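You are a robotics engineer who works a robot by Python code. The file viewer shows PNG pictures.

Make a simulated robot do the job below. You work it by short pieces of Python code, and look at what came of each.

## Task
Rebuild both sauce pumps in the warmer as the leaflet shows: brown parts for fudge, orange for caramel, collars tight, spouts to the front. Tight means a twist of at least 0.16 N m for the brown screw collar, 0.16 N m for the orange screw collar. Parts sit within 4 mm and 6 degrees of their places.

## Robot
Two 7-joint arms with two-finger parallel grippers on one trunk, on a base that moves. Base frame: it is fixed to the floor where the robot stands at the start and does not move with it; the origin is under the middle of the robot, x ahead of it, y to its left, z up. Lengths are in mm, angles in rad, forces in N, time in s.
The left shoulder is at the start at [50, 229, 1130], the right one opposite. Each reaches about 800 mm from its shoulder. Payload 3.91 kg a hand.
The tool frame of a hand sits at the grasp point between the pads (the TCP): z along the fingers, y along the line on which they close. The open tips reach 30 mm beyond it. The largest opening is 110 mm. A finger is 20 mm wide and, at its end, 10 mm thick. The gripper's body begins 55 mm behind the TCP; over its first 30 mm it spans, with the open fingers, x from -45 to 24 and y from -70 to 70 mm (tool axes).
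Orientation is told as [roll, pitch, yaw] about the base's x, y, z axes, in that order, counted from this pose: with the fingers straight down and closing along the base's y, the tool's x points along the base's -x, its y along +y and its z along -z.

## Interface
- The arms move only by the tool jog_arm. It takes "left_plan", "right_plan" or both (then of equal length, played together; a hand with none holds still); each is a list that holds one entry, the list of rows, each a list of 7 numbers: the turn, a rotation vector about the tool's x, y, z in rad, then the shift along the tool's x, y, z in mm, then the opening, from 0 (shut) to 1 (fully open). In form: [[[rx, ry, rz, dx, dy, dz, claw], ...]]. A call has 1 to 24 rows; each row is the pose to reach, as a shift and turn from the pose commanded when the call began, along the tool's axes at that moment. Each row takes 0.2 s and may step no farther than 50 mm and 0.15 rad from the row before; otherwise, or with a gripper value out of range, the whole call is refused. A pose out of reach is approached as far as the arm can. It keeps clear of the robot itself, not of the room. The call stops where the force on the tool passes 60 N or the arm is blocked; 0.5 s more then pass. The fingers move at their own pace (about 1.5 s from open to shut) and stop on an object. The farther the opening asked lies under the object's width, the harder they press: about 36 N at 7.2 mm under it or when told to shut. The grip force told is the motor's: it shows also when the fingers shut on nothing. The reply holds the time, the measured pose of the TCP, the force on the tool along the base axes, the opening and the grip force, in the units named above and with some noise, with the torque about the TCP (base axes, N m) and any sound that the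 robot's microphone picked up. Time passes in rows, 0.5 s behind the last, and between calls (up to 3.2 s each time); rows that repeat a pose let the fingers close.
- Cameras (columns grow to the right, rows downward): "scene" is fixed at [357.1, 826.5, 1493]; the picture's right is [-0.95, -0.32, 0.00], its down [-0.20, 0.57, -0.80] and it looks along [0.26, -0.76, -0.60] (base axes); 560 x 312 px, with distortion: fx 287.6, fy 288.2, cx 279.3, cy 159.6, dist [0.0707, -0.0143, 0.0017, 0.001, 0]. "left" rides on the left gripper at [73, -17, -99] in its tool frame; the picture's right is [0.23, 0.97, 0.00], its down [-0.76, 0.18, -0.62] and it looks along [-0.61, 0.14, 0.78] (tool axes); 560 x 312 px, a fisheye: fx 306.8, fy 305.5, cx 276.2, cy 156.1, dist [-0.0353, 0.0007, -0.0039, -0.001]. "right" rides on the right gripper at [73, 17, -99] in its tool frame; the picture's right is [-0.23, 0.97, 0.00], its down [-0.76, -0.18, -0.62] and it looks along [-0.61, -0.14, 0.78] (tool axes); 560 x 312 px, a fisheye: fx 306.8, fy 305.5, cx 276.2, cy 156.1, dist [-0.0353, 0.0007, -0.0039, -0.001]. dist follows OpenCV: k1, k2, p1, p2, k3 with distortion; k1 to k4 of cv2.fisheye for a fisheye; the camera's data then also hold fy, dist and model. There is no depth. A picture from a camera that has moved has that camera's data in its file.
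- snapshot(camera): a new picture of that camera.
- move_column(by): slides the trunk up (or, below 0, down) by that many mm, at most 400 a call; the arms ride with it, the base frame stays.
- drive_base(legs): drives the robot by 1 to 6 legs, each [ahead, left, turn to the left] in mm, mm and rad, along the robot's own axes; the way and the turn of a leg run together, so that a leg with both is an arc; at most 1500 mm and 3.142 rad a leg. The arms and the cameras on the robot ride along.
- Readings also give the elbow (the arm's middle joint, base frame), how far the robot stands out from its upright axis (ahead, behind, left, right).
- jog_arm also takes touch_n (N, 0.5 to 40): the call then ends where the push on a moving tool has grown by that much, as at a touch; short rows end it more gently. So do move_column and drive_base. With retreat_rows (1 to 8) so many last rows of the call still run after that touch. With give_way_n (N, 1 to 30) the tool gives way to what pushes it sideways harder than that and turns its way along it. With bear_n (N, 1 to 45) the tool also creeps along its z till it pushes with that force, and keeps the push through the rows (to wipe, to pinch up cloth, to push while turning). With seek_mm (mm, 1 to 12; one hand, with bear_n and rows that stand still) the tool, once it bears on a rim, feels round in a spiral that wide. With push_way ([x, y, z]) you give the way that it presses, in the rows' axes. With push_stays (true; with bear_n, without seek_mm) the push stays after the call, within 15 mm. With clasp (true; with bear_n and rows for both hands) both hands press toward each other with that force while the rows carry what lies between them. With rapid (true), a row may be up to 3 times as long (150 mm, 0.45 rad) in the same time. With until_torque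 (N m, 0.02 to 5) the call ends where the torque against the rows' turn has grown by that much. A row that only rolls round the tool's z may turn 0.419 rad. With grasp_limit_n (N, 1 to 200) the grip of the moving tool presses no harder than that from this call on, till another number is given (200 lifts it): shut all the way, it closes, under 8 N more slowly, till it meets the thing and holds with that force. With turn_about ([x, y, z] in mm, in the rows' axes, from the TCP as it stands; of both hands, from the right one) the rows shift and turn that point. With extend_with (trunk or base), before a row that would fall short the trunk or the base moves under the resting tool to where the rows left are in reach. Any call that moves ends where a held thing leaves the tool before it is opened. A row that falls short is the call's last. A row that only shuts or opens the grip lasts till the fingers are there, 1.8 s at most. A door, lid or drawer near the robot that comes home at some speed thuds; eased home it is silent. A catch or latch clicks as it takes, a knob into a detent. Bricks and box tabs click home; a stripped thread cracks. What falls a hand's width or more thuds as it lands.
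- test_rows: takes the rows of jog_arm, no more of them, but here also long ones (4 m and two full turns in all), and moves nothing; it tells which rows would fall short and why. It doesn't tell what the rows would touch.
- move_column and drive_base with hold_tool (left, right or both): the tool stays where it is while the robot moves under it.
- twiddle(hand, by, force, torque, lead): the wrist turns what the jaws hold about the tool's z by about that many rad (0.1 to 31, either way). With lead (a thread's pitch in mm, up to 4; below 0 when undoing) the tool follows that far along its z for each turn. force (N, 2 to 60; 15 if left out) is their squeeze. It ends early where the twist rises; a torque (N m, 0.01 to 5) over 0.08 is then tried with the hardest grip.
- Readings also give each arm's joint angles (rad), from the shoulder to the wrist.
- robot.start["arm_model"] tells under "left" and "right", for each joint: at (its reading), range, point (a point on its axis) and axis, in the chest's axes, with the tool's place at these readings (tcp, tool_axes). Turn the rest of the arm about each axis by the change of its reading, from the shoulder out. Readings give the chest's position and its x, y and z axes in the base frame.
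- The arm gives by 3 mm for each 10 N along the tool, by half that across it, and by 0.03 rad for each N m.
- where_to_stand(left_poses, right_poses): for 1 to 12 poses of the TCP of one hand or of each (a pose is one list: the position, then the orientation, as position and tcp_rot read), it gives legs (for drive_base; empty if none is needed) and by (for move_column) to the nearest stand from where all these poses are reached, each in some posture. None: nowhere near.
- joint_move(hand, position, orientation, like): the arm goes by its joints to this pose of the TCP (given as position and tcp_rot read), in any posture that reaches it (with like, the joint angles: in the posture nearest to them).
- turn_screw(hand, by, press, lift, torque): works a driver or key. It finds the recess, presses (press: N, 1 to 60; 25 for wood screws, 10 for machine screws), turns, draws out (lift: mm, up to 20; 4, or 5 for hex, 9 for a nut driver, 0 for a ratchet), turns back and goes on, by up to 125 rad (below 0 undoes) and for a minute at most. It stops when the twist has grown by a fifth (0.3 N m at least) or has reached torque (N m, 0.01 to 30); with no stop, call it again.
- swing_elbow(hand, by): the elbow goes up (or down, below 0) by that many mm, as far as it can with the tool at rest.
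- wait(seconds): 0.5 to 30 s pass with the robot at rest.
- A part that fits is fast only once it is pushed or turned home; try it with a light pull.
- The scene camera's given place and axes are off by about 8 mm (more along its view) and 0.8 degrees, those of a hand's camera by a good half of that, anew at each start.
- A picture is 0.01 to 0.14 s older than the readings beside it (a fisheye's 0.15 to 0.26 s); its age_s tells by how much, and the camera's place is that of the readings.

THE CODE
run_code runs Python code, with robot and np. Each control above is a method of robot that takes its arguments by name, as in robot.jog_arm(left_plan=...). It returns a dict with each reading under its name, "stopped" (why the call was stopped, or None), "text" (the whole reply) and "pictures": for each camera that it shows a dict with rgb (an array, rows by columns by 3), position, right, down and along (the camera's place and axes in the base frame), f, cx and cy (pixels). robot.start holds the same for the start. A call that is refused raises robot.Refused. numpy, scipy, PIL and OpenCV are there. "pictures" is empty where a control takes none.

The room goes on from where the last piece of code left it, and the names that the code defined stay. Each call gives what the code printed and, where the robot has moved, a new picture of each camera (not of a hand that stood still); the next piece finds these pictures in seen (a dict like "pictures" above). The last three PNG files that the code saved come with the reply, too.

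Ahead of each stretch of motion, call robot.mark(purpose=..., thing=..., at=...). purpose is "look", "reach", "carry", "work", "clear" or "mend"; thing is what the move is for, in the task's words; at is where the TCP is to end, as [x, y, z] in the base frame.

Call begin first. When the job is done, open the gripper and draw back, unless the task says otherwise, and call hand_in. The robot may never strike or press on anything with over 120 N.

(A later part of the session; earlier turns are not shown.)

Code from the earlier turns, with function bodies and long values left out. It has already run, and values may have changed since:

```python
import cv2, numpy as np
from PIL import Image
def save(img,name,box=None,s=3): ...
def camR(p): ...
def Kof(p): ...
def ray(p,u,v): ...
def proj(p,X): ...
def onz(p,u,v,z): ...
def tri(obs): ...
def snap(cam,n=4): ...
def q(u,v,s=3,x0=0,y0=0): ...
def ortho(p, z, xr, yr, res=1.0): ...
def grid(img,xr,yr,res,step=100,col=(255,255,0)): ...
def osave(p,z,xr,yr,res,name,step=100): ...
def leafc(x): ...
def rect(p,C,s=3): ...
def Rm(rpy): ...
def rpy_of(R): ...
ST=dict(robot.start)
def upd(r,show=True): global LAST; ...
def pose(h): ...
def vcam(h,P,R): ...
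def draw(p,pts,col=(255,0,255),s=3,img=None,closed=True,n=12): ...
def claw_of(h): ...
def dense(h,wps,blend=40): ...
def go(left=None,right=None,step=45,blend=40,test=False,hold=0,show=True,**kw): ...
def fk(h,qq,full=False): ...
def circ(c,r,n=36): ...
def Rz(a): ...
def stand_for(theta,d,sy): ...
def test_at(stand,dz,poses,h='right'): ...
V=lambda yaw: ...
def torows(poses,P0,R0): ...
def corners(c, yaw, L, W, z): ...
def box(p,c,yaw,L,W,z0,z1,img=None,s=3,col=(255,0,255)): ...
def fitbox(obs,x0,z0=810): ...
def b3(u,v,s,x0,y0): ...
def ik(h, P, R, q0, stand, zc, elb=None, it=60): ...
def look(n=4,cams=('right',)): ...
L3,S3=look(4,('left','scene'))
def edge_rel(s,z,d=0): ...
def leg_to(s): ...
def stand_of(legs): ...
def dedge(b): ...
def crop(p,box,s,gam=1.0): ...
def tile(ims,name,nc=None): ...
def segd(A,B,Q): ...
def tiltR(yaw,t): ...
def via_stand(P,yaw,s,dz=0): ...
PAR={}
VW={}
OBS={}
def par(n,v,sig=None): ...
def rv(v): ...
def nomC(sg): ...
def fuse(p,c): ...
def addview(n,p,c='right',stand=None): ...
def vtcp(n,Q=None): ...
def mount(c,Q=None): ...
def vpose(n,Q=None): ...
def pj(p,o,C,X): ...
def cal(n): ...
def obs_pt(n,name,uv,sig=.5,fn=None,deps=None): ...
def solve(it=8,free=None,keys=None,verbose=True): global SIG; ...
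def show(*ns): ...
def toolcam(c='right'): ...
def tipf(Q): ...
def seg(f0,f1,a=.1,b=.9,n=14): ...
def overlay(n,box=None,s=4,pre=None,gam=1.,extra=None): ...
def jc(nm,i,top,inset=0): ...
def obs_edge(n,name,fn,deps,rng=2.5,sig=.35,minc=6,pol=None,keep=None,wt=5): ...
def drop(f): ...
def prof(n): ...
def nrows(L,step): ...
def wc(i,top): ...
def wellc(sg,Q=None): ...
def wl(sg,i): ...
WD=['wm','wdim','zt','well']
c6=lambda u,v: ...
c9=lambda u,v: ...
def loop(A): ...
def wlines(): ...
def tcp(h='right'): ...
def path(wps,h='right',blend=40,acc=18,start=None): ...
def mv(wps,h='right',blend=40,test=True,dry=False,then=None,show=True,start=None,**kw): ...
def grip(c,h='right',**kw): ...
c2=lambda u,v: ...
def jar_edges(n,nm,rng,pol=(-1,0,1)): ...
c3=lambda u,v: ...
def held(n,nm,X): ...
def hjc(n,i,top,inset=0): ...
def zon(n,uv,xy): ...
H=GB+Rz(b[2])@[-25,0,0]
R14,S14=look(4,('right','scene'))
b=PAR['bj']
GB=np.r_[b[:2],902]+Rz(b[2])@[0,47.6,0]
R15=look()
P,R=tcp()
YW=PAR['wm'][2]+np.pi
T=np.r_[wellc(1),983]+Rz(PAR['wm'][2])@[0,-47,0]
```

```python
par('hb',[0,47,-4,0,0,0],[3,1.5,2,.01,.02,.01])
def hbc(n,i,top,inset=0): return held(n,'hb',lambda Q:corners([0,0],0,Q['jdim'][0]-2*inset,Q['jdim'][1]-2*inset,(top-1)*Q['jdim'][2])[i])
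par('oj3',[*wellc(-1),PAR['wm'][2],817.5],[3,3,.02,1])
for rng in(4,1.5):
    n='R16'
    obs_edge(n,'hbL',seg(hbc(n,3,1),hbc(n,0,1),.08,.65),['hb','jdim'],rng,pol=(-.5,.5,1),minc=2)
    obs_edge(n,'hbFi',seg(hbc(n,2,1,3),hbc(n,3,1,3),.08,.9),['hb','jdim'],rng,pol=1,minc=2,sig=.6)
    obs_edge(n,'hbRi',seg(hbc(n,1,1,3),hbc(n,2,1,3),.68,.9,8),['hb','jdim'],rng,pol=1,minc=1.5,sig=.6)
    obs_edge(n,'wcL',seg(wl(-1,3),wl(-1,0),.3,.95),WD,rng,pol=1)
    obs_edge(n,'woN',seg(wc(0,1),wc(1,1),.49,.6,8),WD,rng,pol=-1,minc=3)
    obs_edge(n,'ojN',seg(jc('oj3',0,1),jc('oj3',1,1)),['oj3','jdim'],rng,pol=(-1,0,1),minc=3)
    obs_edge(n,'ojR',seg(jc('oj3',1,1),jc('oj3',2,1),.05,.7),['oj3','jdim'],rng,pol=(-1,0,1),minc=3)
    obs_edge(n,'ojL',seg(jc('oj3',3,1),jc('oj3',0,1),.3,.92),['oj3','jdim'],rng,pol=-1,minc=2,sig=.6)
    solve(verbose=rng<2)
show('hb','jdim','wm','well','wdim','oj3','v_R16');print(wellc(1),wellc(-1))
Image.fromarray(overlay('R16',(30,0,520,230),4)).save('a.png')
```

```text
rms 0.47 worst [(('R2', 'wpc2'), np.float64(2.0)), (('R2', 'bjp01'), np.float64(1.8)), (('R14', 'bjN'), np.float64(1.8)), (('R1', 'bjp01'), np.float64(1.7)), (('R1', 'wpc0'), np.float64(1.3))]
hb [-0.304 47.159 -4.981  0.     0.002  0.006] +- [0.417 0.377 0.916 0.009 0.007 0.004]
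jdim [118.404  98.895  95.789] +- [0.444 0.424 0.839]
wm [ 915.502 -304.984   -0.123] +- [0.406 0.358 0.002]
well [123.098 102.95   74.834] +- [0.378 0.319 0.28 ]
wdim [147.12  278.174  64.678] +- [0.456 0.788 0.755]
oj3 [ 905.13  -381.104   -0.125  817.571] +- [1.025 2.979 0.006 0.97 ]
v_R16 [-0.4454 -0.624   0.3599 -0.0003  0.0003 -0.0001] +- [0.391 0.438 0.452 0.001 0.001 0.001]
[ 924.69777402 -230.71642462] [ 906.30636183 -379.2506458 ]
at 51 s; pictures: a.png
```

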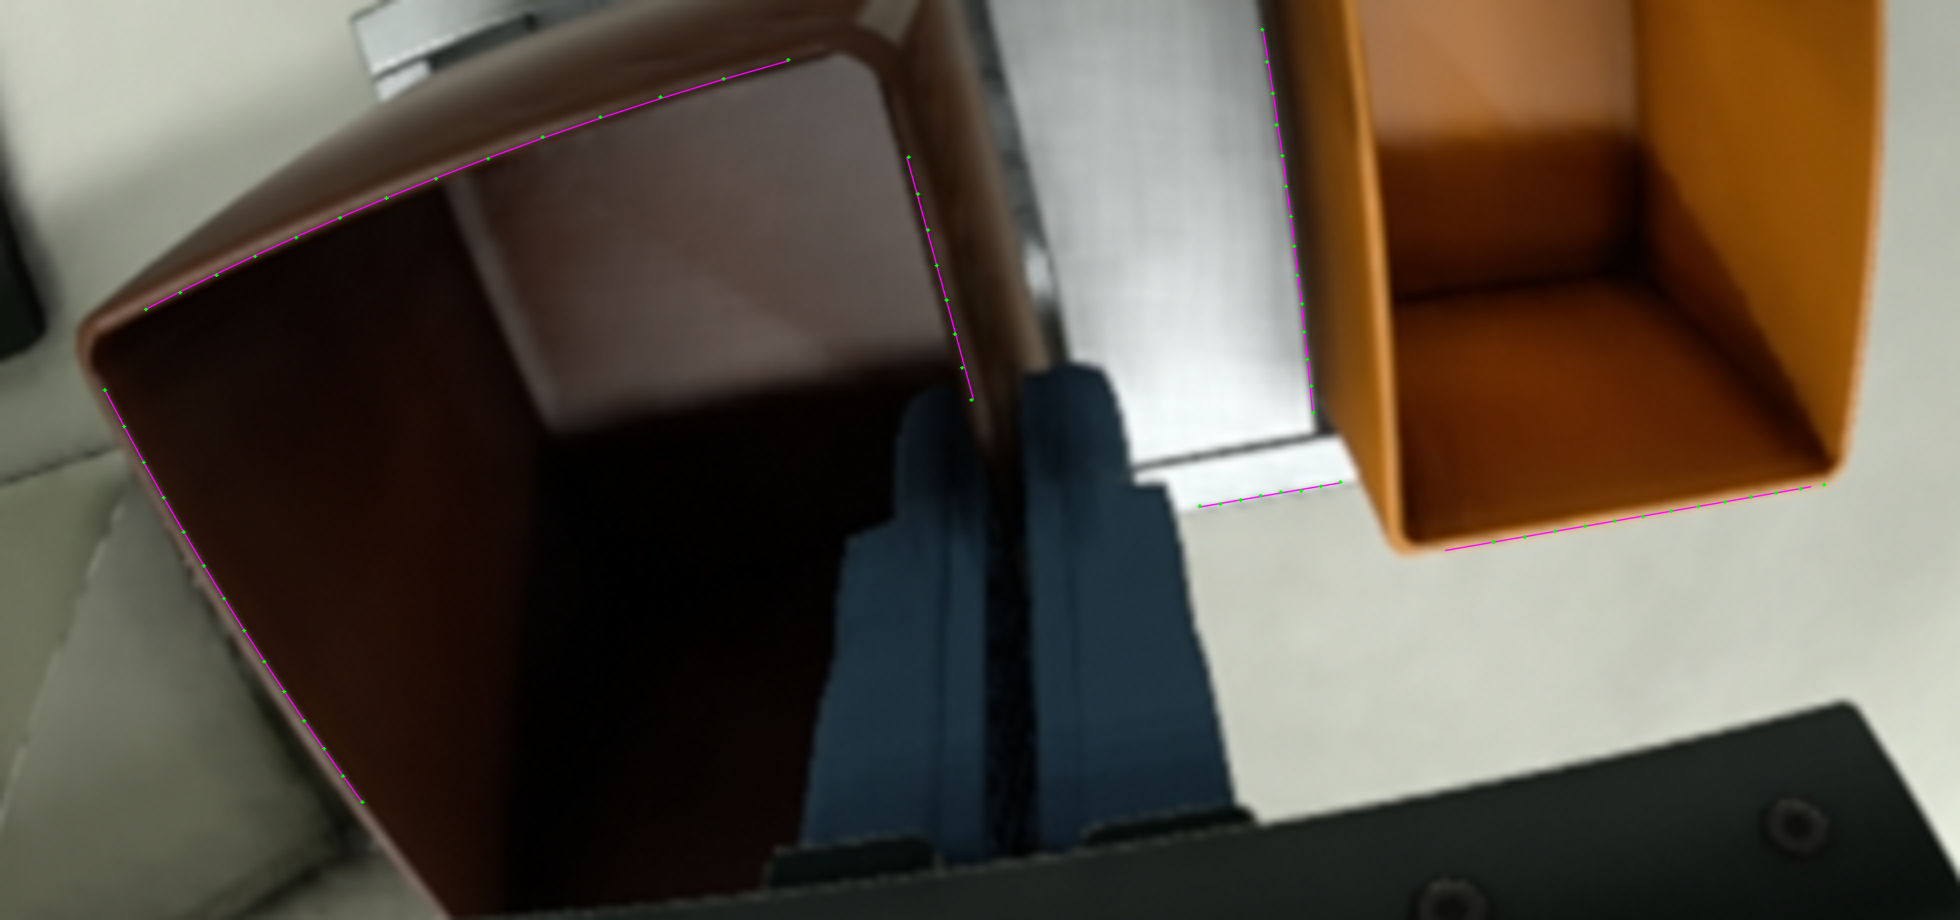

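```python
drop(lambda k:k[1] in('hbL','bjN'))
YW=PAR['wm'][2]+np.pi
T=np.r_[wellc(1),0]+Rz(PAR['wm'][2])@[0.3,-48,0];print(T)
r=mv([([T[0],T[1],974],V(YW-.003),None,10),([T[0],T[1],913],None,None,10)],touch_n=5,blend=4)
R17=look();addview('R17',R17)
```

```text
[ 919.0972132  -278.38951681    0.        ]
t=54.8 stop=stopped in row 9 (right hand): the force on the tool changed by as much as was asked; the commanded pose now lies on the row's line, as far along as the tool got
 l p=[350.8, 645.3, 1050.8] rot=[-0.001, -0.004, 0.638] F=[0.0, 0.1, -0.4] M=[0.01, -0.02, 0.02] w=110.1 g=0.0
 r p=[919.0, -278.1, 916.7] rot=[-0.002, 0.003, 3.018] F=[-0.6, 0.4, -2.0] M=[-0.09, -0.01, -0.01] w=2.7 g=36.1
 right joints allow a turn about the tool's z of: [2.618, -3.142]
 stops so far: 1
 stopped in row 9 (right hand): the force on the tool changed by as much as was asked; the commanded pose now lies on the row's line, as far along as the tool got
cam in tool [ 72.3  18.6 -99.2] in fk [ 73.4  17.3 -98.1] rot [-0.4788 -0.6007  1.7246] [-0.4762 -0.6023  1.7212]
at 55 s; pictures: scene, right
```

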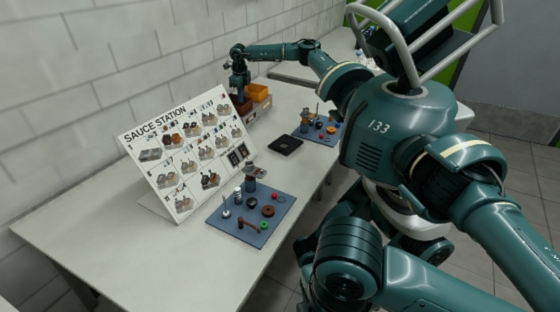

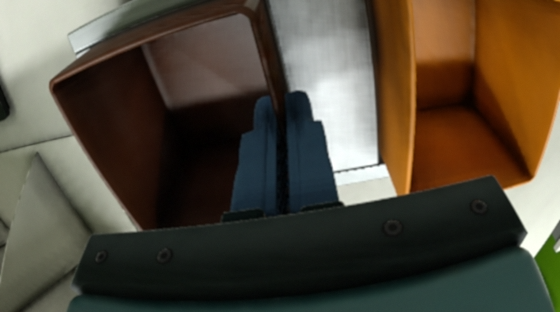

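```python
addview('L3b',L3,'left','s_0') if False else None
# lid frame: x toward the tab. ldim=[L,W,top height over table,plate thickness]; lhole=[x,side]; ltab=[x,thick,width,height]
par('l1',[655,-125,1.25]);par('ldim',[118,98,12,4],[5,5,5,2]);par('lhole',[12,34],[10,5]);par('ltab',[48,10,40,25],[10,5,10,10])
def lp(nm,f,z=None):
    def g(Q):
        X=np.array(f(Q),float);zz=Q['zt'][0]+Q['ldim'][2] if len(Q[nm])==3 else Q[nm][3]
        return np.r_[Q[nm][:2],zz]+X@rv([0,0,Q[nm][2]]).T
    return g
LCf=lambda i,top=1:(lambda Q:corners([0,0],0,Q['ldim'][0],Q['ldim'][1],(top-1)*Q['ldim'][3])[i])
LHf=lambda i,top=1:(lambda Q:corners([Q['lhole'][0],0],0,Q['lhole'][1],Q['lhole'][1],(top-1)*Q['ldim'][3])[i])
LTf=lambda i,top=1:(lambda Q:corners([Q['ltab'][0],0],0,Q['ltab'][1],Q['ltab'][2],top*Q['ltab'][3])[i])
LD=['ldim','lhole','ltab','zt']
# corners: 0=(-x,+y) 1=(-x,-y) 2=(+x,-y) 3=(+x,+y); lid +y is world -x (near me)
cR4=lambda u,v:q(u,v,8,425,50);cL3=lambda u,v:q(u-640,v,8,0,60);cR0=lambda u,v:q(u,v-640,8,298,105);cL0=lambda u,v:q(u-640,v-640,8,70,30)
for n,nm,uv,f in[('R0','c1',cR0(33,1118),LCf(1)),('R0','c2',cR0(517,1152),LCf(2)),('R0','c0b',cR0(96,742),LCf(0,0)),('R0','c3b',cR0(622,793),LCf(3,0)),
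 ('R4','c1',cR4(566,414),LCf(1)),('R4','c2b',cR4(326,64),LCf(2,0)),('L3','c1',cL3(794,378),LCf(1)),('L3','c2',cL3(1070,528),LCf(2)),('L3','c0b',cL3(816,94),LCf(0,0)),
 ('L0','c1',cL0(676,1120),LCf(1)),('L0','c0',cL0(765,722),LCf(0)),('R0','h3',cR0(456,914),LHf(3)),('R0','h0',cR0(316,902),LHf(0)),('R0','h2',cR0(426,1036),LHf(2)),('R4','h1',cR4(371,372),LHf(1)),('R4','h0',cR4(275,462),LHf(0)),('L3','h1',cL3(919,358),LHf(1)),('L3','h3',cL3(1006,291),LHf(3)),('L0','h1',cL0(912,1092),LHf(1)),('L0','h3',cL0(1087,1020),LHf(3)),
 ('R4','t3b',cR4(140,280),LTf(3,0)),('R4','t2b',cR4(240,172),LTf(2,0)),('R4','t1',cR4(312,250),LTf(1)),('R4','t0',cR4(196,378),LTf(0)),('L3','t0',cL3(1018,356),LTf(0)),('L3','t1',cL3(1010,455),LTf(1)),('L3','t3b',cL3(1066,336),LTf(3,0)),('R0','t3b',cR0(568,934),LTf(3,0)),('R0','t3',cR0(578,962),LTf(3))]:
    obs_pt(n,'l1'+nm,uv,.7 if nm[0]!='t' else 1.2,lp('l1',f),['l1']+LD)
par('l2',[1035,45,1.37])
for n,nm,uv,f in[('R1','c0',q(447,465,10,425,40),LCf(0)),('R1','c2',q(740,748,10,425,40),LCf(2)),('R1','h1',q(582,678,10,425,40),LHf(1)),('R16','c1',q(56,36),LCf(1)),('R16','c0',q(118,250),LCf(0)),('R2','c1',q(1308,634-390),LCf(1))]:
    obs_pt(n,'l2'+nm,uv,1.,lp('l2',f),['l2']+LD)
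solve();show('l1','l2',*LD)
def llines(nm): return [loop([lp(nm,F(i,t))(PAR) for i in range(4)]) for F in(LCf,LHf,LTf) for t in(0,1)]
tile([overlay(n,s=6,pre='zz',extra=llines(nm),gam=.6) for n,nm in(('R0','l1'),('R4','l1'),('L3','l1'),('R1','l2'),('R16','l2'),('R2','l2'))],'a.png',3)
```

```text
rms 0.52 worst [(('R16', 'l2c1'), np.float64(2.6)), (('R2', 'wpc2'), np.float64(1.9)), (('L3', 'l1h3'), np.float64(1.8)), (('R1', 'bjp01'), np.float64(1.7)), (('R2', 'bjp01'), np.float64(1.7))]
l1 [ 651.087 -122.216    1.261] +- [0.812 0.872 0.006]
l2 [1051.624   60.02     1.37 ] +- [1.553 1.667 0.02 ]
ldim [122.389 101.453   7.414   5.071] +- [1.019 0.957 1.073 1.104]
lhole [11.835 33.96 ] +- [0.717 0.783]
ltab [50.925 10.662 35.74  16.818] +- [1.254 2.228 1.824 2.047]
zt [802.122] +- [0.637]
at 55 s; pictures: a.png
```

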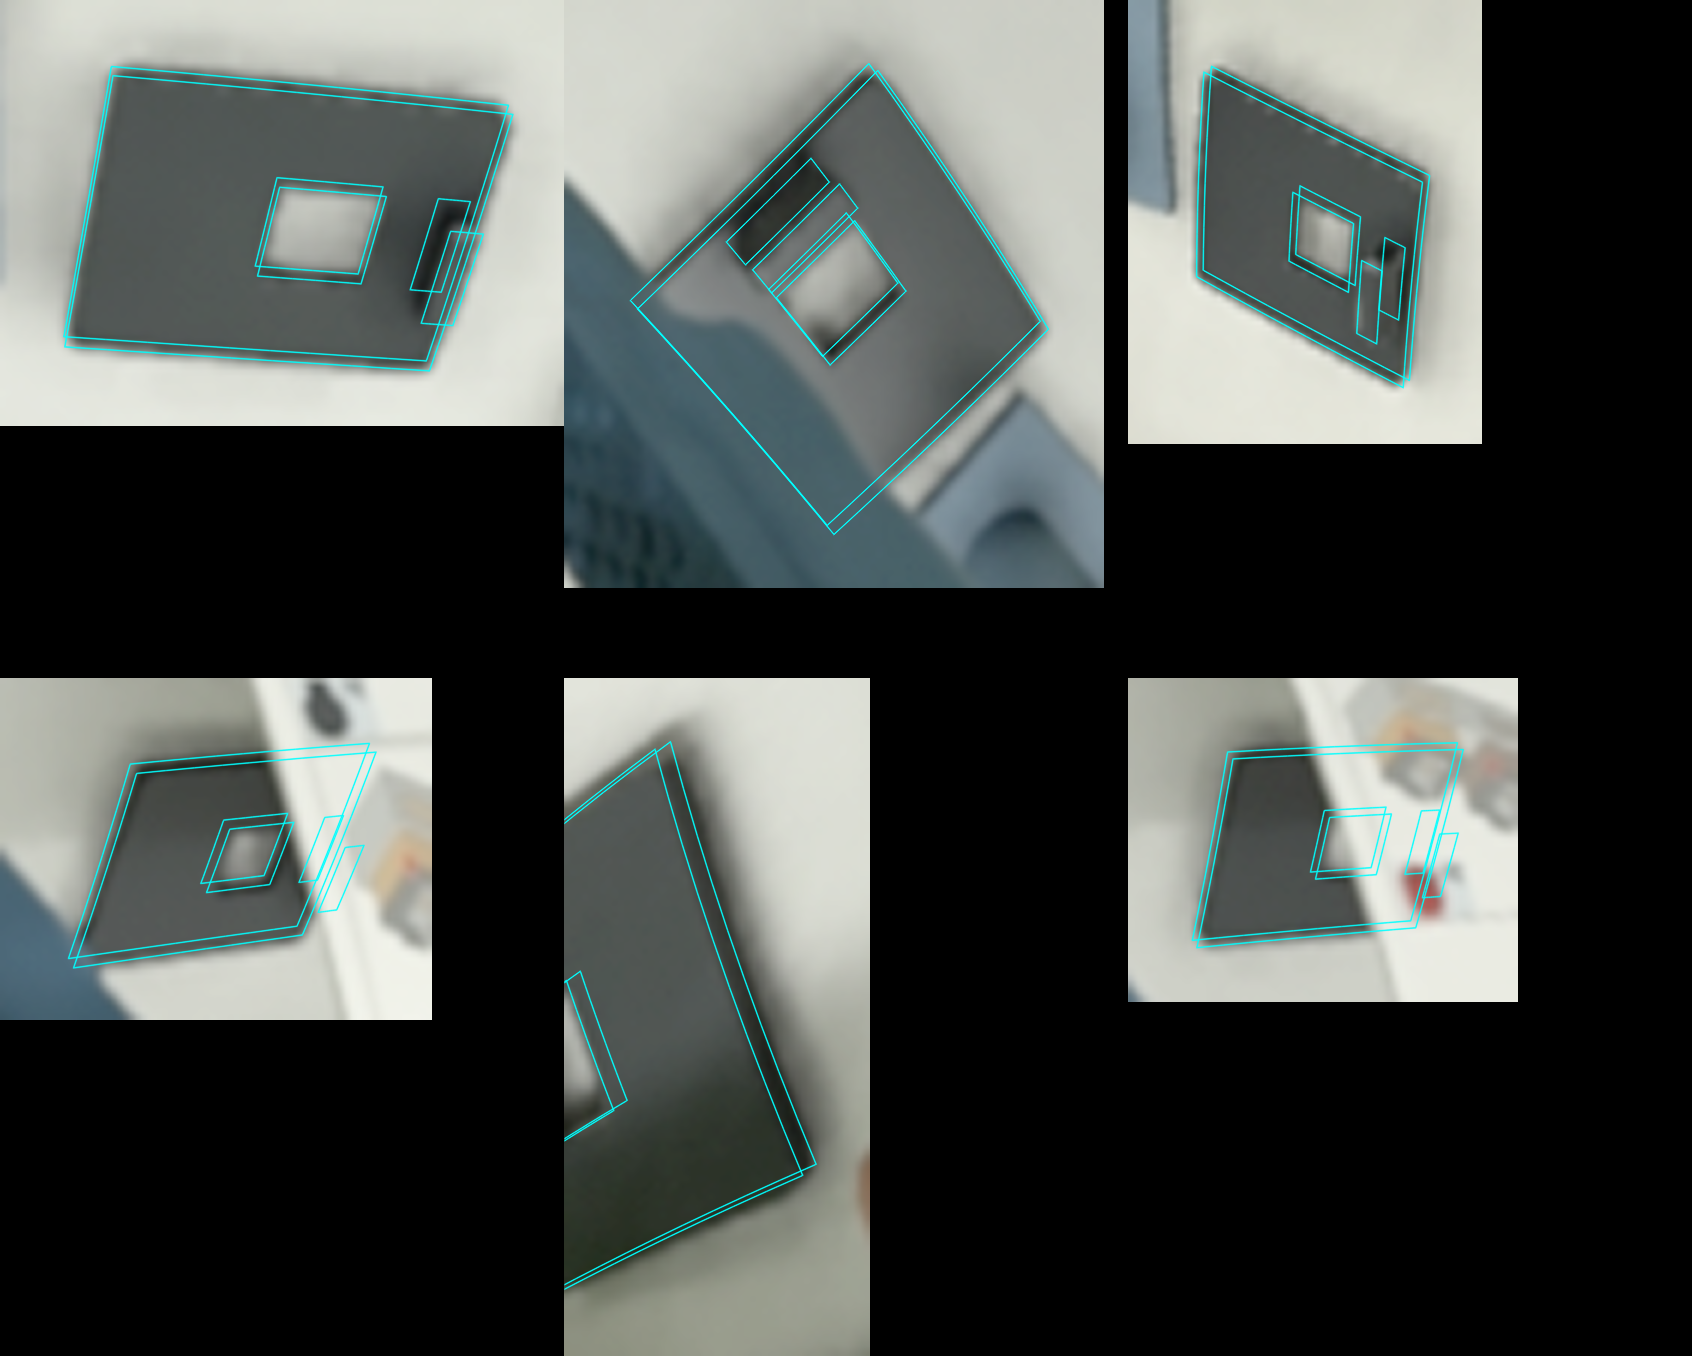

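```python
S_=np.array(ST['robot x, y, heading'])
parts=dict(lid1=(666,-74,835),body=(610,-240,915),red=(520,-218,835),spring=(590,-310,875),plunger=(580,-370,915),collar=(491,-283,835),blue=(471,-339,840),knob=(550,-295,845),spout=(510,-385,860))
for dz in(0,150):
  for k,P in parts.items():
    for y in(2.95,):
        up=np.array([P[0]+15,P[1]-10,max(960,P[2]+90)])
        t=test_at(S_,dz,[([915,-280,1030],V(3.0)),([750,-330,1030],V(y)),(up,V(y)),(P,V(y)),(up,V(y)),([750,-330,1030],V(y)),([910,-380,1030],V(3.0))])
        print(dz,k,y,t[:150])
```

```text
0 lid1 2.95 every row is in reach
0 body 2.95 right hand would fall short: row 4, 5 (row 4: joint 2, 6 at its end (1 is at the shoulder); short by 64.0 mm and 0.0 rad; another posture of the arm r
0 red 2.95 right hand would fall short: row 3, 4, 5, 6 (row 3: joint 2, 6 at its end (1 is at the shoulder); short by 103.0 mm and 0.0 rad; another posture of th
0 spring 2.95 right hand would fall short: row 3, 4, 5 (row 3: joint 2, 6 at its end (1 is at the shoulder); short by 33.0 mm and 0.0 rad; another posture of the ar
0 plunger 2.95 right hand would fall short: row 3, 4, 5 (row 3: joint 2, 6 at its end (1 is at the shoulder); short by 33.0 mm and 0.0 rad; another posture of the ar
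0 collar 2.95 right hand would fall short: row 3, 4, 5, 6 (row 3: joint 2, 6 at its end (1 is at the shoulder); short by 130.0 mm and 0.0 rad; another posture of th
0 blue 2.95 right hand would fall short: row 3, 4, 5, 6 (row 3: joint 2, 6 at its end (1 is at the shoulder); short by 150.0 mm and 0.0 rad; another posture of th
0 knob 2.95 right hand would fall short: row 3, 4, 5, 6 (row 3: joint 2, 6 at its end (1 is at the shoulder); short by 73.0 mm and 0.0 rad; another posture of the
0 spout 2.95 right hand would fall short: row 3, 4, 5, 6 (row 3: joint 2, 6 at its end (1 is at the shoulder); short by 114.0 mm and 0.0 rad; another posture of th
150 lid1 2.95 every row is in reach
150 body 2.95 every row is in reach
150 red 2.95 every row is in reach
150 spring 2.95 every row is in reach
150 plunger 2.95 every row is in reach
150 collar 2.95 every row is in reach
150 blue 2.95 every row is in reach
150 knob 2.95 every row is in reach
150 spout 2.95 every row is in reach
at 55 s; pictures: scene
```

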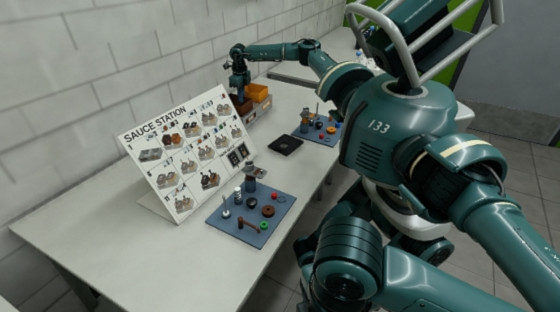

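```python
for dz in(60,100,125):
    print(dz,[ (k,'ok' if 'every row' in test_at(S_,dz,[([915,-280,1030],V(3.0)),([750,-330,1030],V(2.95)),([P[0]+15,P[1]-10,max(930,P[2]+90)],V(2.95)),(P,V(2.95)),([P[0]+15,P[1]-10,max(930,P[2]+90)],V(2.95)),([750,-330,1030],V(2.95)),([910,-380,1030],V(3.0))]) else 'NO') for k,P in parts.items()])
show('ltr','lbr')
e1=np.array([.215,.977,0])*420
LF=np.array([PAR['lbr'],PAR['ltr'],PAR['ltr']+e1,PAR['lbr']+e1])
a,b=np.meshgrid(np.linspace(0,1,60),np.linspace(0,1,80));LFP=LF[0]+a.reshape(-1,1)*(LF[1]-LF[0])+b.reshape(-1,1)*(LF[3]-LF[0])
JP=loop(corners(wellc(1),-.123,118,98,913))
l2=PAR['l2']
def lidgrasp(t,xc,l=None,zc=803.7):
    l=PAR['l2'] if l is None else l
    R=tiltR(l[2]+np.pi,t);c=np.r_[l[:2],zc]+Rz(l[2])@[xc,0,0]
    return c-R@[-9.5,0,30],R
for t in(.6,.75,.9):
  for xc in(-45,-30,-15):
    P,R=lidgrasp(t,xc);o=''
    for elb in([700,-400,1050],[700,-300,1250]):
        qq,e,pts=ik('right',P,R,[1.1,1.3,-1.9,.7,-1,1,-1],S_,1119.6,elb=elb,it=200)
        o+='  err%.0f j4 %.2f el%s leaf%.0f jar%.0f'%(e,qq[3],pts[3].round(),segd(pts[3],pts[5],LFP),segd(pts[3],pts[5],JP))
    print(t,xc,(P-190*R[:,2]).round(),o)
print(R.round(2))
```

```text
60 [('lid1', 'ok'), ('body', 'NO'), ('red', 'NO'), ('spring', 'NO'), ('plunger', 'NO'), ('collar', 'NO'), ('blue', 'NO'), ('knob', 'NO'), ('spout', 'ok')]
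100 [('lid1', 'ok'), ('body', 'NO'), ('red', 'ok'), ('spring', 'ok'), ('plunger', 'ok'), ('collar', 'ok'), ('blue', 'ok'), ('knob', 'ok'), ('spout', 'ok')]
125 [('lid1', 'ok'), ('body', 'ok'), ('red', 'ok'), ('spring', 'ok'), ('plunger', 'ok'), ('collar', 'ok'), ('blue', 'ok'), ('knob', 'ok'), ('spout', 'ok')]
ltr [ 884.572  -55.057 1062.895] +- [5.396 3.15  3.585]
lbr [736.676 -23.379 803.181] +- [1.19  1.137 1.722]
0.6 -45 [1019.  -98.  991.]   err0 j4 0.64 el[ 729. -146. 1053.] leaf72 jar119  err0 j4 0.64 el[ 742. -130. 1101.] leaf61 jar123
0.6 -30 [1022.  -83.  991.]   err0 j4 0.62 el[ 733. -135. 1053.] leaf60 jar127  err0 j4 0.62 el[ 744. -121. 1098.] leaf49 jar135
0.6 -15 [1025.  -69.  991.]   err0 j4 0.59 el[ 736. -124. 1052.] leaf48 jar134  err0 j4 0.59 el[ 746. -110. 1095.] leaf37 jar146
0.75 -45 [1014. -124.  971.]   err0 j4 0.61 el[ 724. -154. 1046.] leaf90 jar90  err0 j4 0.61 el[ 739. -137. 1091.] leaf79 jar91
0.75 -30 [1017. -109.  971.]   err0 j4 0.59 el[ 728. -145. 1045.] leaf79 jar100  err0 j4 0.59 el[ 741. -129. 1088.] leaf68 jar102
0.75 -15 [1020.  -95.  971.]   err0 j4 0.57 el[ 731. -134. 1045.] leaf67 jar110  err0 j4 0.57 el[ 743. -120. 1086.] leaf56 jar114
0.9 -45 [1009. -147.  948.]   err0 j4 0.52 el[ 722. -153. 1037.] leaf103 jar58  err0 j4 0.52 el[ 736. -138. 1073.] leaf92 jar58
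0.9 -30 [1012. -132.  948.]   err0 j4 0.52 el[ 725. -145. 1036.] leaf92 jar69  err0 j4 0.52 el[ 738. -130. 1071.] leaf81 jar70
0.9 -15 [1015. -118.  948.]   err0 j4 0.50 el[ 728. -135. 1036.] leaf80 jar82  err0 j4 0.50 el[ 740. -122. 1069.] leaf70 jar83
[[ 0.12  0.98  0.16]
 [ 0.61 -0.2   0.77]
 [ 0.78  0.   -0.62]]
at 55 s; pictures: scene
```

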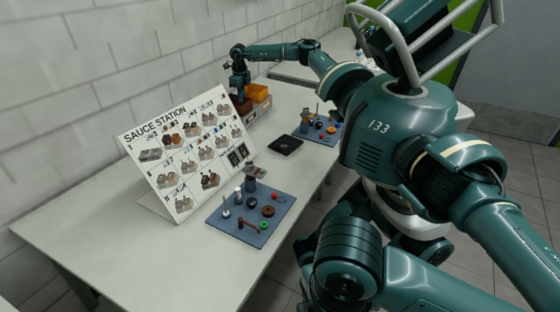

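```python
from scipy.spatial import cKDTree
def boxpts(c,yaw,L,W,z0,z1,st=8):
    g=[np.linspace(-L/2,L/2,int(L/st)+2),np.linspace(-W/2,W/2,int(W/st)+2),np.linspace(z0,z1,int((z1-z0)/st)+2)]
    X=np.stack(np.meshgrid(*g,indexing='ij'),-1).reshape(-1,3);return X@Rz(yaw).T+[c[0],c[1],0]
OBST={'leaf':LFP,'jarF':boxpts(wellc(1),-.123,122,102,860,913),'jarC':boxpts(wellc(-1),-.123,122,102,860,913),'warmer':boxpts(PAR['wm'],-.123,147,278,802,867)}
def handpts(w):
    F=np.concatenate([boxpts([0,s*(w/2+6)],0,20,12,-55,30) for s in(1,-1)])
    return np.concatenate([F,boxpts([-10,0],0,70,150,-110,-55,12),boxpts([0,0],0,86,86,-230,-110,15),boxpts([75,13],0,45,45,-125,-85,12),boxpts([50,13],0,40,25,-140,-110,12)])
def clear(PS,extra=None,names=None):
    out={}
    for k,X in OBST.items():
        if names and k not in names: continue
        T=cKDTree(X);d=[T.query((handpts(c*110) if extra is None else np.r_[handpts(c*110),extra])@R.T+P)[0].min() for P,R,c in PS];out[k]=(round(min(d)),int(np.argmin(d)))
    print(len(PS),out)
TL=.8;Pg,Rg=lidgrasp(TL,-38);Ph=Pg-Rg[:,2]*60;print(Pg,Ph)
P,R=tcp()
wp=[([P[0],P[1],985],None,.3,35),([975,-190,990],tiltR(3.85,.35),.8),(Ph-Rg[:,2]*50+[-5,0,10],Rg,1.),(Ph,Rg,1.,25)]
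PS,_=path(wp);clear(PS[2:]);mv(wp+[(Pg,Rg)],dry=True)
qq=np.array(ST['right_joint angles'])
for P_,R_,c in PS[::2]:
    qq,e,pts=ik('right',P_,R_,qq,S_,1119.6);print(P_.round(),qq.round(2),pts[3].round(),round(segd(pts[3],pts[5],LFP)),round(segd(pts[3],pts[5],JP)))
```

```text
[1041.04749047    8.18631575  831.41608414] [1032.44264539  -33.98613713  873.2184867 ]
17 {'leaf': (74, 9), 'jarF': (40, 0), 'jarC': (47, 0), 'warmer': (60, 16)}
22 rows (each 1): every row is in reach
[ 918. -279.  932.] [ 0.96  1.7  -1.07  1.17 -1.46  1.5   0.25] [ 618. -297. 1140.] 233 209
[ 922. -273.  983.] [ 1.02  1.69 -0.93  1.17 -1.55  1.66  0.22] [ 620. -296. 1140.] 246 252
[ 939. -247.  987.] [ 1.04  1.68 -0.94  1.23 -1.52  1.56  0.02] [ 620. -295. 1140.] 233 254
[ 957. -219.  988.] [ 1.05  1.67 -0.94  1.25 -1.48  1.46 -0.2 ] [ 624. -293. 1136.] 220 251
[ 974. -190.  987.] [ 1.06  1.63 -0.95  1.24 -1.43  1.38 -0.45] [ 632. -287. 1131.] 207 244
[ 991. -148.  965.] [ 1.03  1.57 -0.99  1.18 -1.23  1.25 -0.74] [ 645. -277. 1121.] 190 216
[1007. -106.  940.] [ 0.97  1.45 -0.97  1.03 -1.04  1.21 -1.08] [ 668. -255. 1098.] 172 177
[1021.  -68.  914.] [ 0.97  1.27 -0.92  0.81 -0.95  1.29 -1.39] [ 694. -218. 1069.] 152 134
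[1030.  -40.  881.] [ 0.97  1.17 -0.94  0.73 -0.98  1.25 -1.42] [ 706. -195. 1053.] 130 103
[1032.  -34.  873.] [ 0.97  1.15 -0.94  0.71 -0.98  1.24 -1.43] [ 708. -188. 1049.] 125 96
at 55 s; pictures: scene
```

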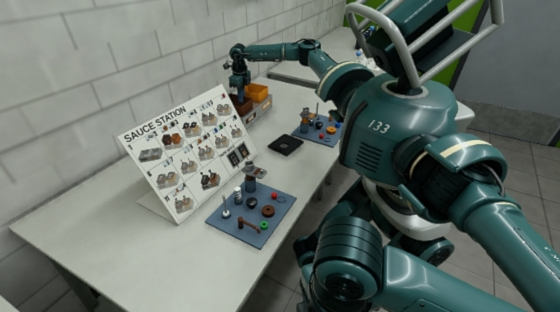

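```python
robot.mark(purpose='clear',thing='brown jar',at=[float(P[0]),float(P[1]),985])
grip(.25)
robot.mark(purpose='reach',thing='lid behind the leaflet',at=Pg.round().tolist())
mv(wp)
R18,S18=look(4,('right','scene'));addview('R18',R18)
Image.fromarray(overlay('R18',(80,0,520,230),4,extra=llines('l2'),gam=.6)).save('a.png')
```

```text
t=55.6 stop=None
 l p=[350.9, 645.3, 1050.9] rot=[-0.001, -0.004, 0.638] F=[0.5, -0.8, 0.0] M=[-0.02, -0.01, -0.03] w=110.1 g=0.0
 r p=[919.4, -277.7, 916.5] rot=[0.003, -0.004, 3.018] F=[-0.4, -0.2, 0.0] M=[0.0, -0.02, 0.01] w=27.3 g=0.1
 right joints allow a turn about the tool's z of: [2.618, -3.142]
 stops so far: 1
t=59.9 stop=None
 l p=[350.9, 645.3, 1050.9] rot=[-0.001, -0.004, 0.638] F=[-0.1, 0.0, -0.1] M=[-0.03, -0.01, 0.02] w=110.1 g=0.1
 r p=[1033.5, -35.8, 873.6] rot=[0.001, 0.804, -1.774] F=[0.4, -0.2, 0.6] M=[0.02, 0.0, 0.0] w=108.3 g=0.2
 right joints allow a turn about the tool's z of: [4.538, -1.571]
 stops so far: 1
 rows 20 off [ 0.4 -1.4  0.7] [ 0.003 -0.002 -0.002] q [0.972, 1.147, -0.923, 0.709, -0.995, 1.248, -1.422] elbow [709.7, -186.9, 1045.0]
cam in tool [ 73.4  18.4 -97.2] in fk [ 72.2  19.9 -97.3] rot [-0.4791 -0.6045  1.7209] [-0.4774 -0.603   1.7227]
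at 60 s; pictures: scene, right, a.png
```

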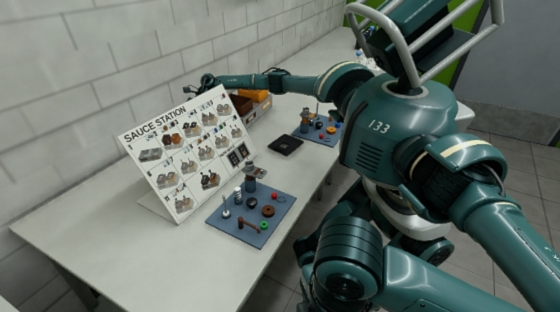

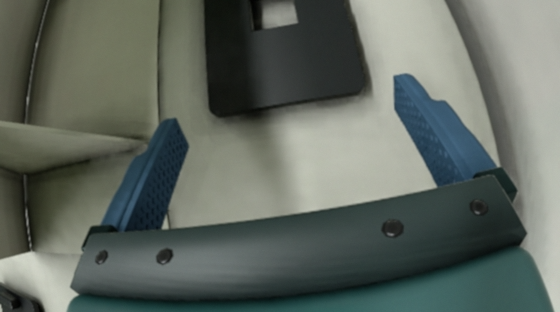

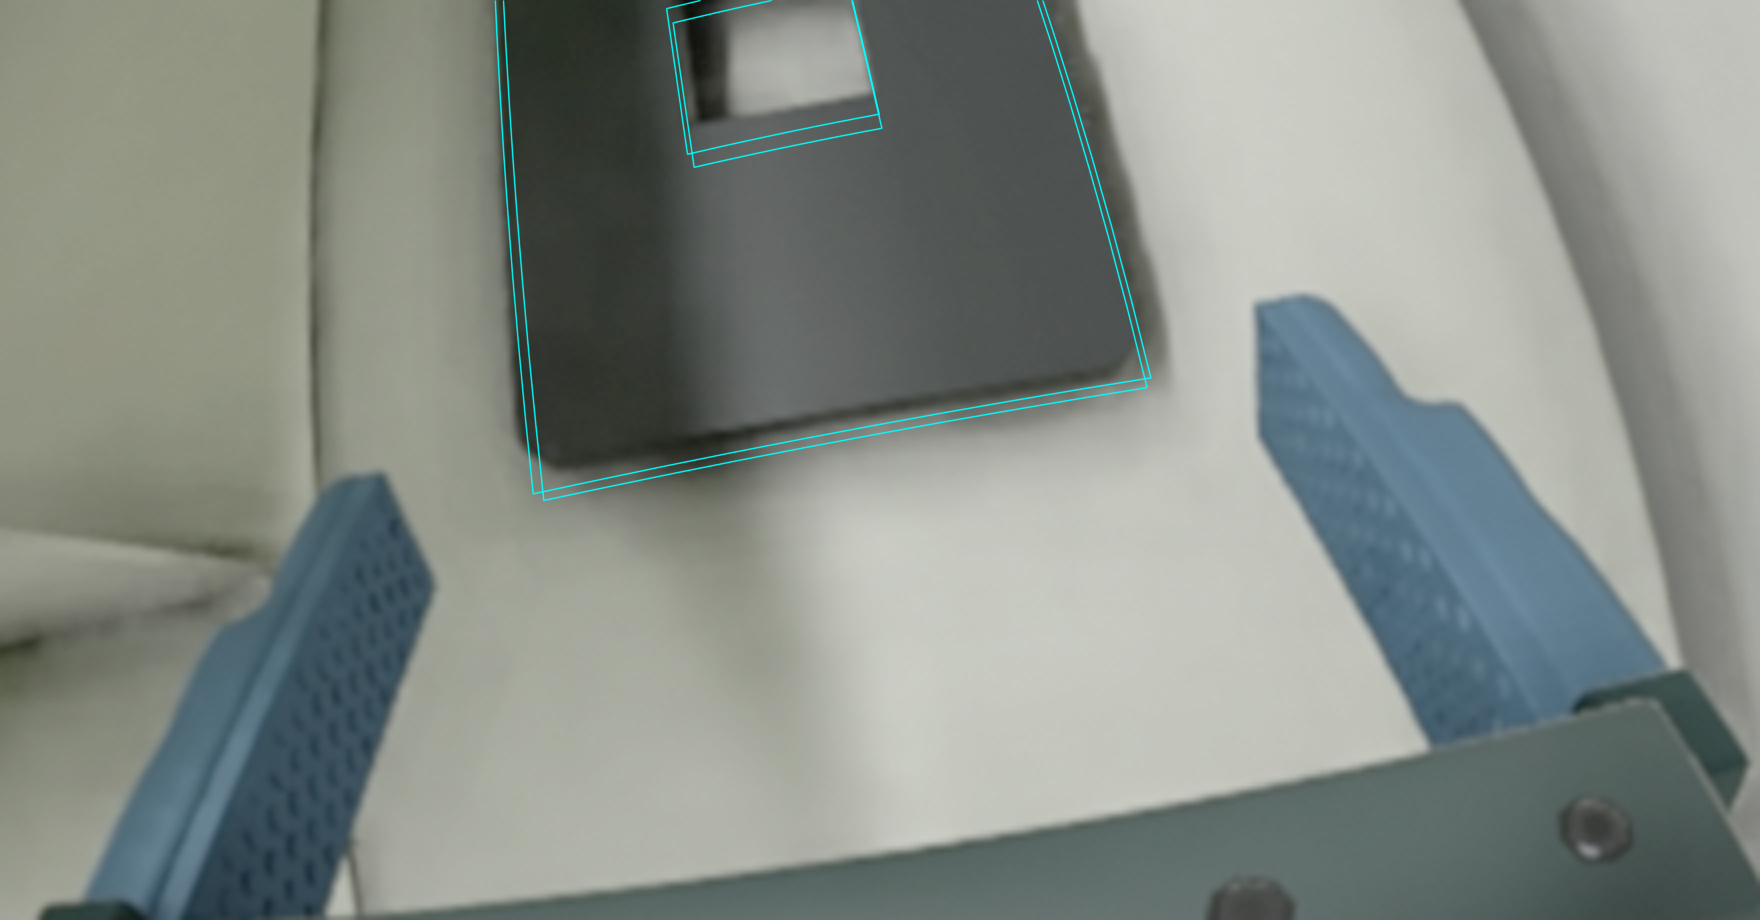

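```python
drop(lambda k:k[1][:3] in('l1c','l2c','l1h','l2h'))
PAR['l2'][:2]+=Rz(1.37)[:2,0]*4
def lid_edges(n,nm,sides,hs=(),rng=2,place=None):
    place=place or (lambda f:lp(nm,f));o=vpose(n)[0]
    for F,S,tag in((LCf,sides,'s'),(LHf,hs,'h')):
        for i,a,b in S:
            j=(i+1)%4;A=place(F(i))(PAR);B=place(F(j))(PAR);t=B-A;out=np.array([t[1],-t[0],0])
            vis=((o-A)@out>0)==(tag=='s');top=0 if vis else 1
            obs_edge(n,nm+tag+str(i),seg(place(F(i,top)),place(F(j,top)),a,b),[nm]+LD,rng,pol=1 if tag=='s' else -1,minc=4,sig=.35 if top else .6)
            if vis and VW[n].get('near'): obs_edge(n,nm+tag+'t'+str(i),seg(place(F(i,1)),place(F(j,1)),a,b),[nm]+LD,min(rng,1.5),pol=-1 if tag=='s' else 1,minc=1.5,sig=.6)
A4=[(i,.12,.88) for i in range(4)]
for rng in(4,2,1.5):
    lid_edges('R0','l1',[(0,.12,.88),(1,.12,.88),(2,.7,.9),(3,.12,.88)],A4,rng)
    lid_edges('R4','l1',[(0,.12,.88),(1,.12,.88),(2,.12,.88)],[(0,.15,.85),(1,.15,.85)],rng)
    lid_edges('L3','l1',A4,[(0,.15,.85),(1,.15,.85),(3,.15,.85)],rng)
    lid_edges('L0','l1',[(0,.12,.88),(1,.12,.5),(3,.15,.88)],A4,rng)
    lid_edges('R18','l2',[(0,.12,.88),(1,.08,.5),(3,.4,.92)],[(0,.3,.9),(1,.1,.6)],rng)
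    lid_edges('R16','l2',[(0,.12,.88),(3,.55,.9)],[],rng)
    lid_edges('R1','l2',[(0,.12,.7),(1,.2,.85),(3,.55,.9)],[],rng)
    solve(verbose=rng<2)
show('l1','l2',*LD,'m_right')
tile([overlay('R18',(190,0,380,130),5,gam=.5),overlay('R16',(0,0,60,115),6,pre='l2',gam=.5),overlay('R0',None,7,pre='l1',gam=.5),overlay('R4',None,7,pre='l1',gam=.5)],'a.png',2)
```

```text
rms 0.46 worst [(('R2', 'wpc2'), np.float64(2.0)), (('R2', 'bjp01'), np.float64(1.7)), (('R1', 'bjp01'), np.float64(1.6)), (('R4', 'l1t3b'), np.float64(1.5)), (('R1', 'wpc0'), np.float64(1.5))]
l1 [ 650.734 -121.788    1.254] +- [0.673 0.711 0.005]
l2 [1052.204   62.005    1.353] +- [0.482 0.666 0.004]
ldim [123.506 103.96    8.452   5.794] +- [0.529 0.418 0.871 0.51 ]
lhole [12.219 32.543] +- [0.24  0.306]
ltab [50.709 10.676 35.99  16.064] +- [1.124 2.182 1.819 1.947]
zt [802.364] +- [0.625]
m_right [-0.6376 -4.0222 -1.0451  0.0059  0.0035 -0.0052] +- [0.422 0.276 0.576 0.001 0.001 0.001]
at 60 s; pictures: a.png
```

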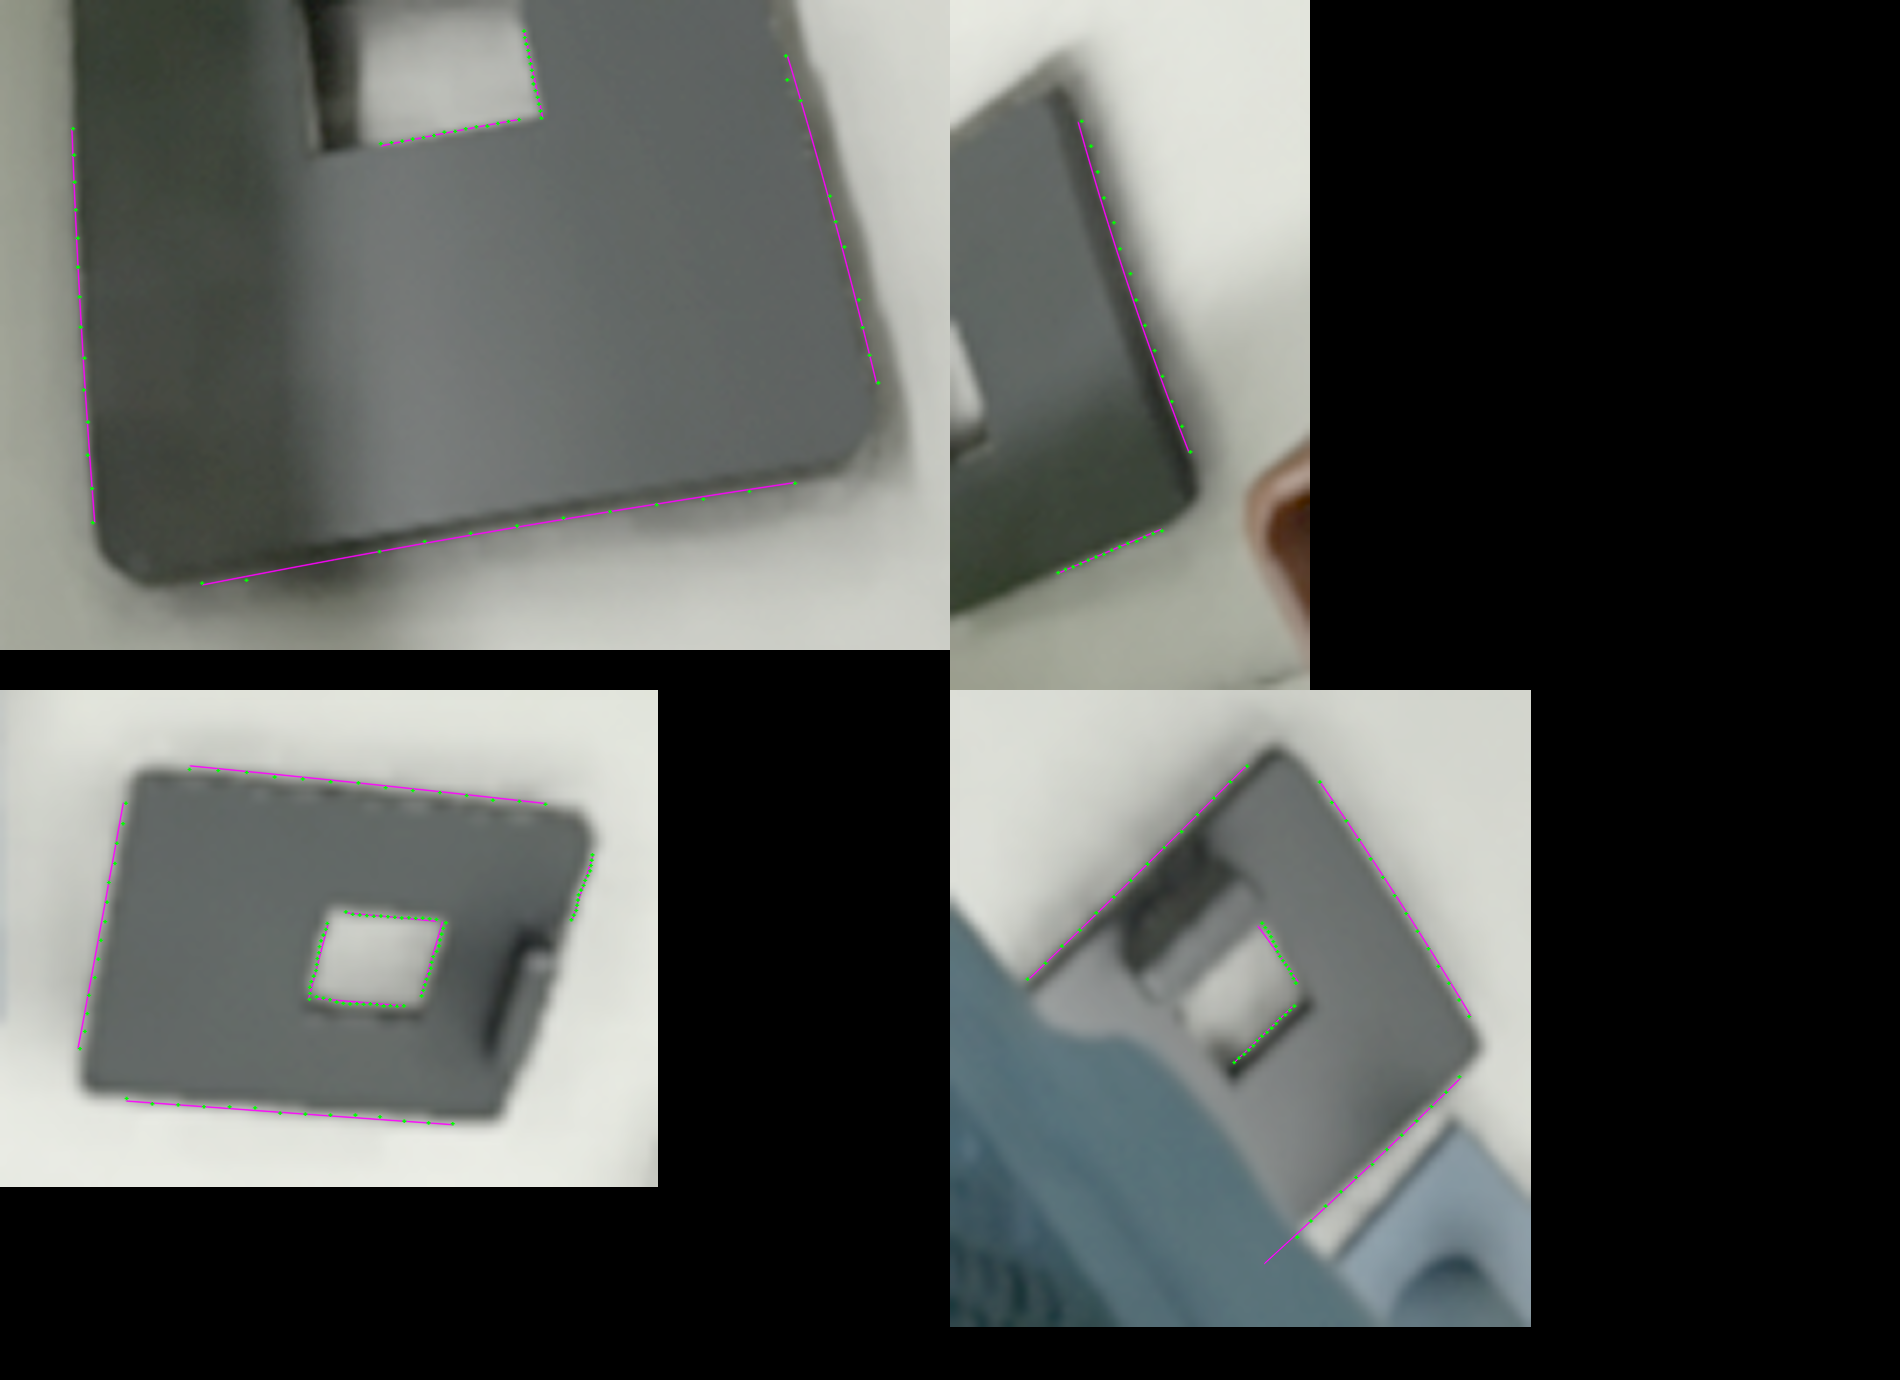

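```python
def reweight(f,k):
    for key in list(OBS):
        if f(key): d,g=OBS[key];OBS[key]=(d,(lambda g:lambda Q:g(Q)*k)(g))
reweight(lambda k:k[1][:3] in('l1s','l2s','l1h','l2h') and k[0]!='R18',.3)
solve();show('l2',*LD,'m_right')
Pg,Rg=lidgrasp(TL,-38,zc=PAR['zt'][0]+1.5);print(Pg)
mv([(Pg-Rg[:,2]*45,Rg,1.,20),(Pg-Rg[:,2]*17,Rg,1.,14)],blend=10)
R19=look();addview('R19',R19)
Image.fromarray(overlay('R19',(120,0,460,200),5,extra=llines('l2'),gam=.5)).save('a.png')
```

```text
rms 0.42 worst [(('R2', 'wpc2'), np.float64(2.0)), (('R2', 'bjp01'), np.float64(1.7)), (('R1', 'bjp01'), np.float64(1.6)), (('R4', 'l1t3b'), np.float64(1.3)), (('R1', 'wpc0'), np.float64(1.3))]
l2 [1052.979   63.016    1.35 ] +- [0.542 0.978 0.004]
ldim [123.856 104.209   8.373   5.104] +- [1.288 0.636 1.129 1.039]
lhole [12.161 32.083] +- [0.63  0.456]
ltab [50.934 10.771 35.907 16.218] +- [1.272 2.259 1.848 2.103]
zt [802.121] +- [0.633]
m_right [-0.501  -4.3612 -0.2166  0.0037  0.0026 -0.0059] +- [0.435 0.294 0.623 0.001 0.001 0.001]
[1041.38553499   11.39984386  831.33755172]
t=61.2 stop=None
 l p=[350.9, 645.3, 1050.9] rot=[-0.001, -0.004, 0.638] F=[1.1, 0.0, 0.9] M=[-0.01, -0.01, 0.03] w=110.1 g=0.0
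 r p=[1039.2, -2.3, 843.5] rot=[0.001, 0.802, -1.791] F=[-0.2, -0.3, 0.6] M=[0.01, 0.02, 0.01] w=108.3 g=0.1
 right joints allow a turn about the tool's z of: [4.538, -1.571]
 stops so far: 1
 rows 5 off [-0.5 -0.9  0.9] [ 0.002 -0.     0.   ] q [0.958, 1.063, -0.934, 0.681, -1.014, 1.169, -1.408] elbow [711.7, -165.4, 1029.4]
cam in tool [ 72.5  16.5 -98.7] in fk [ 70.7  18.6 -98.8] rot [-0.4786 -0.6046  1.7241] [-0.4796 -0.6031  1.7235]
at 61 s; pictures: scene, right, a.png
```

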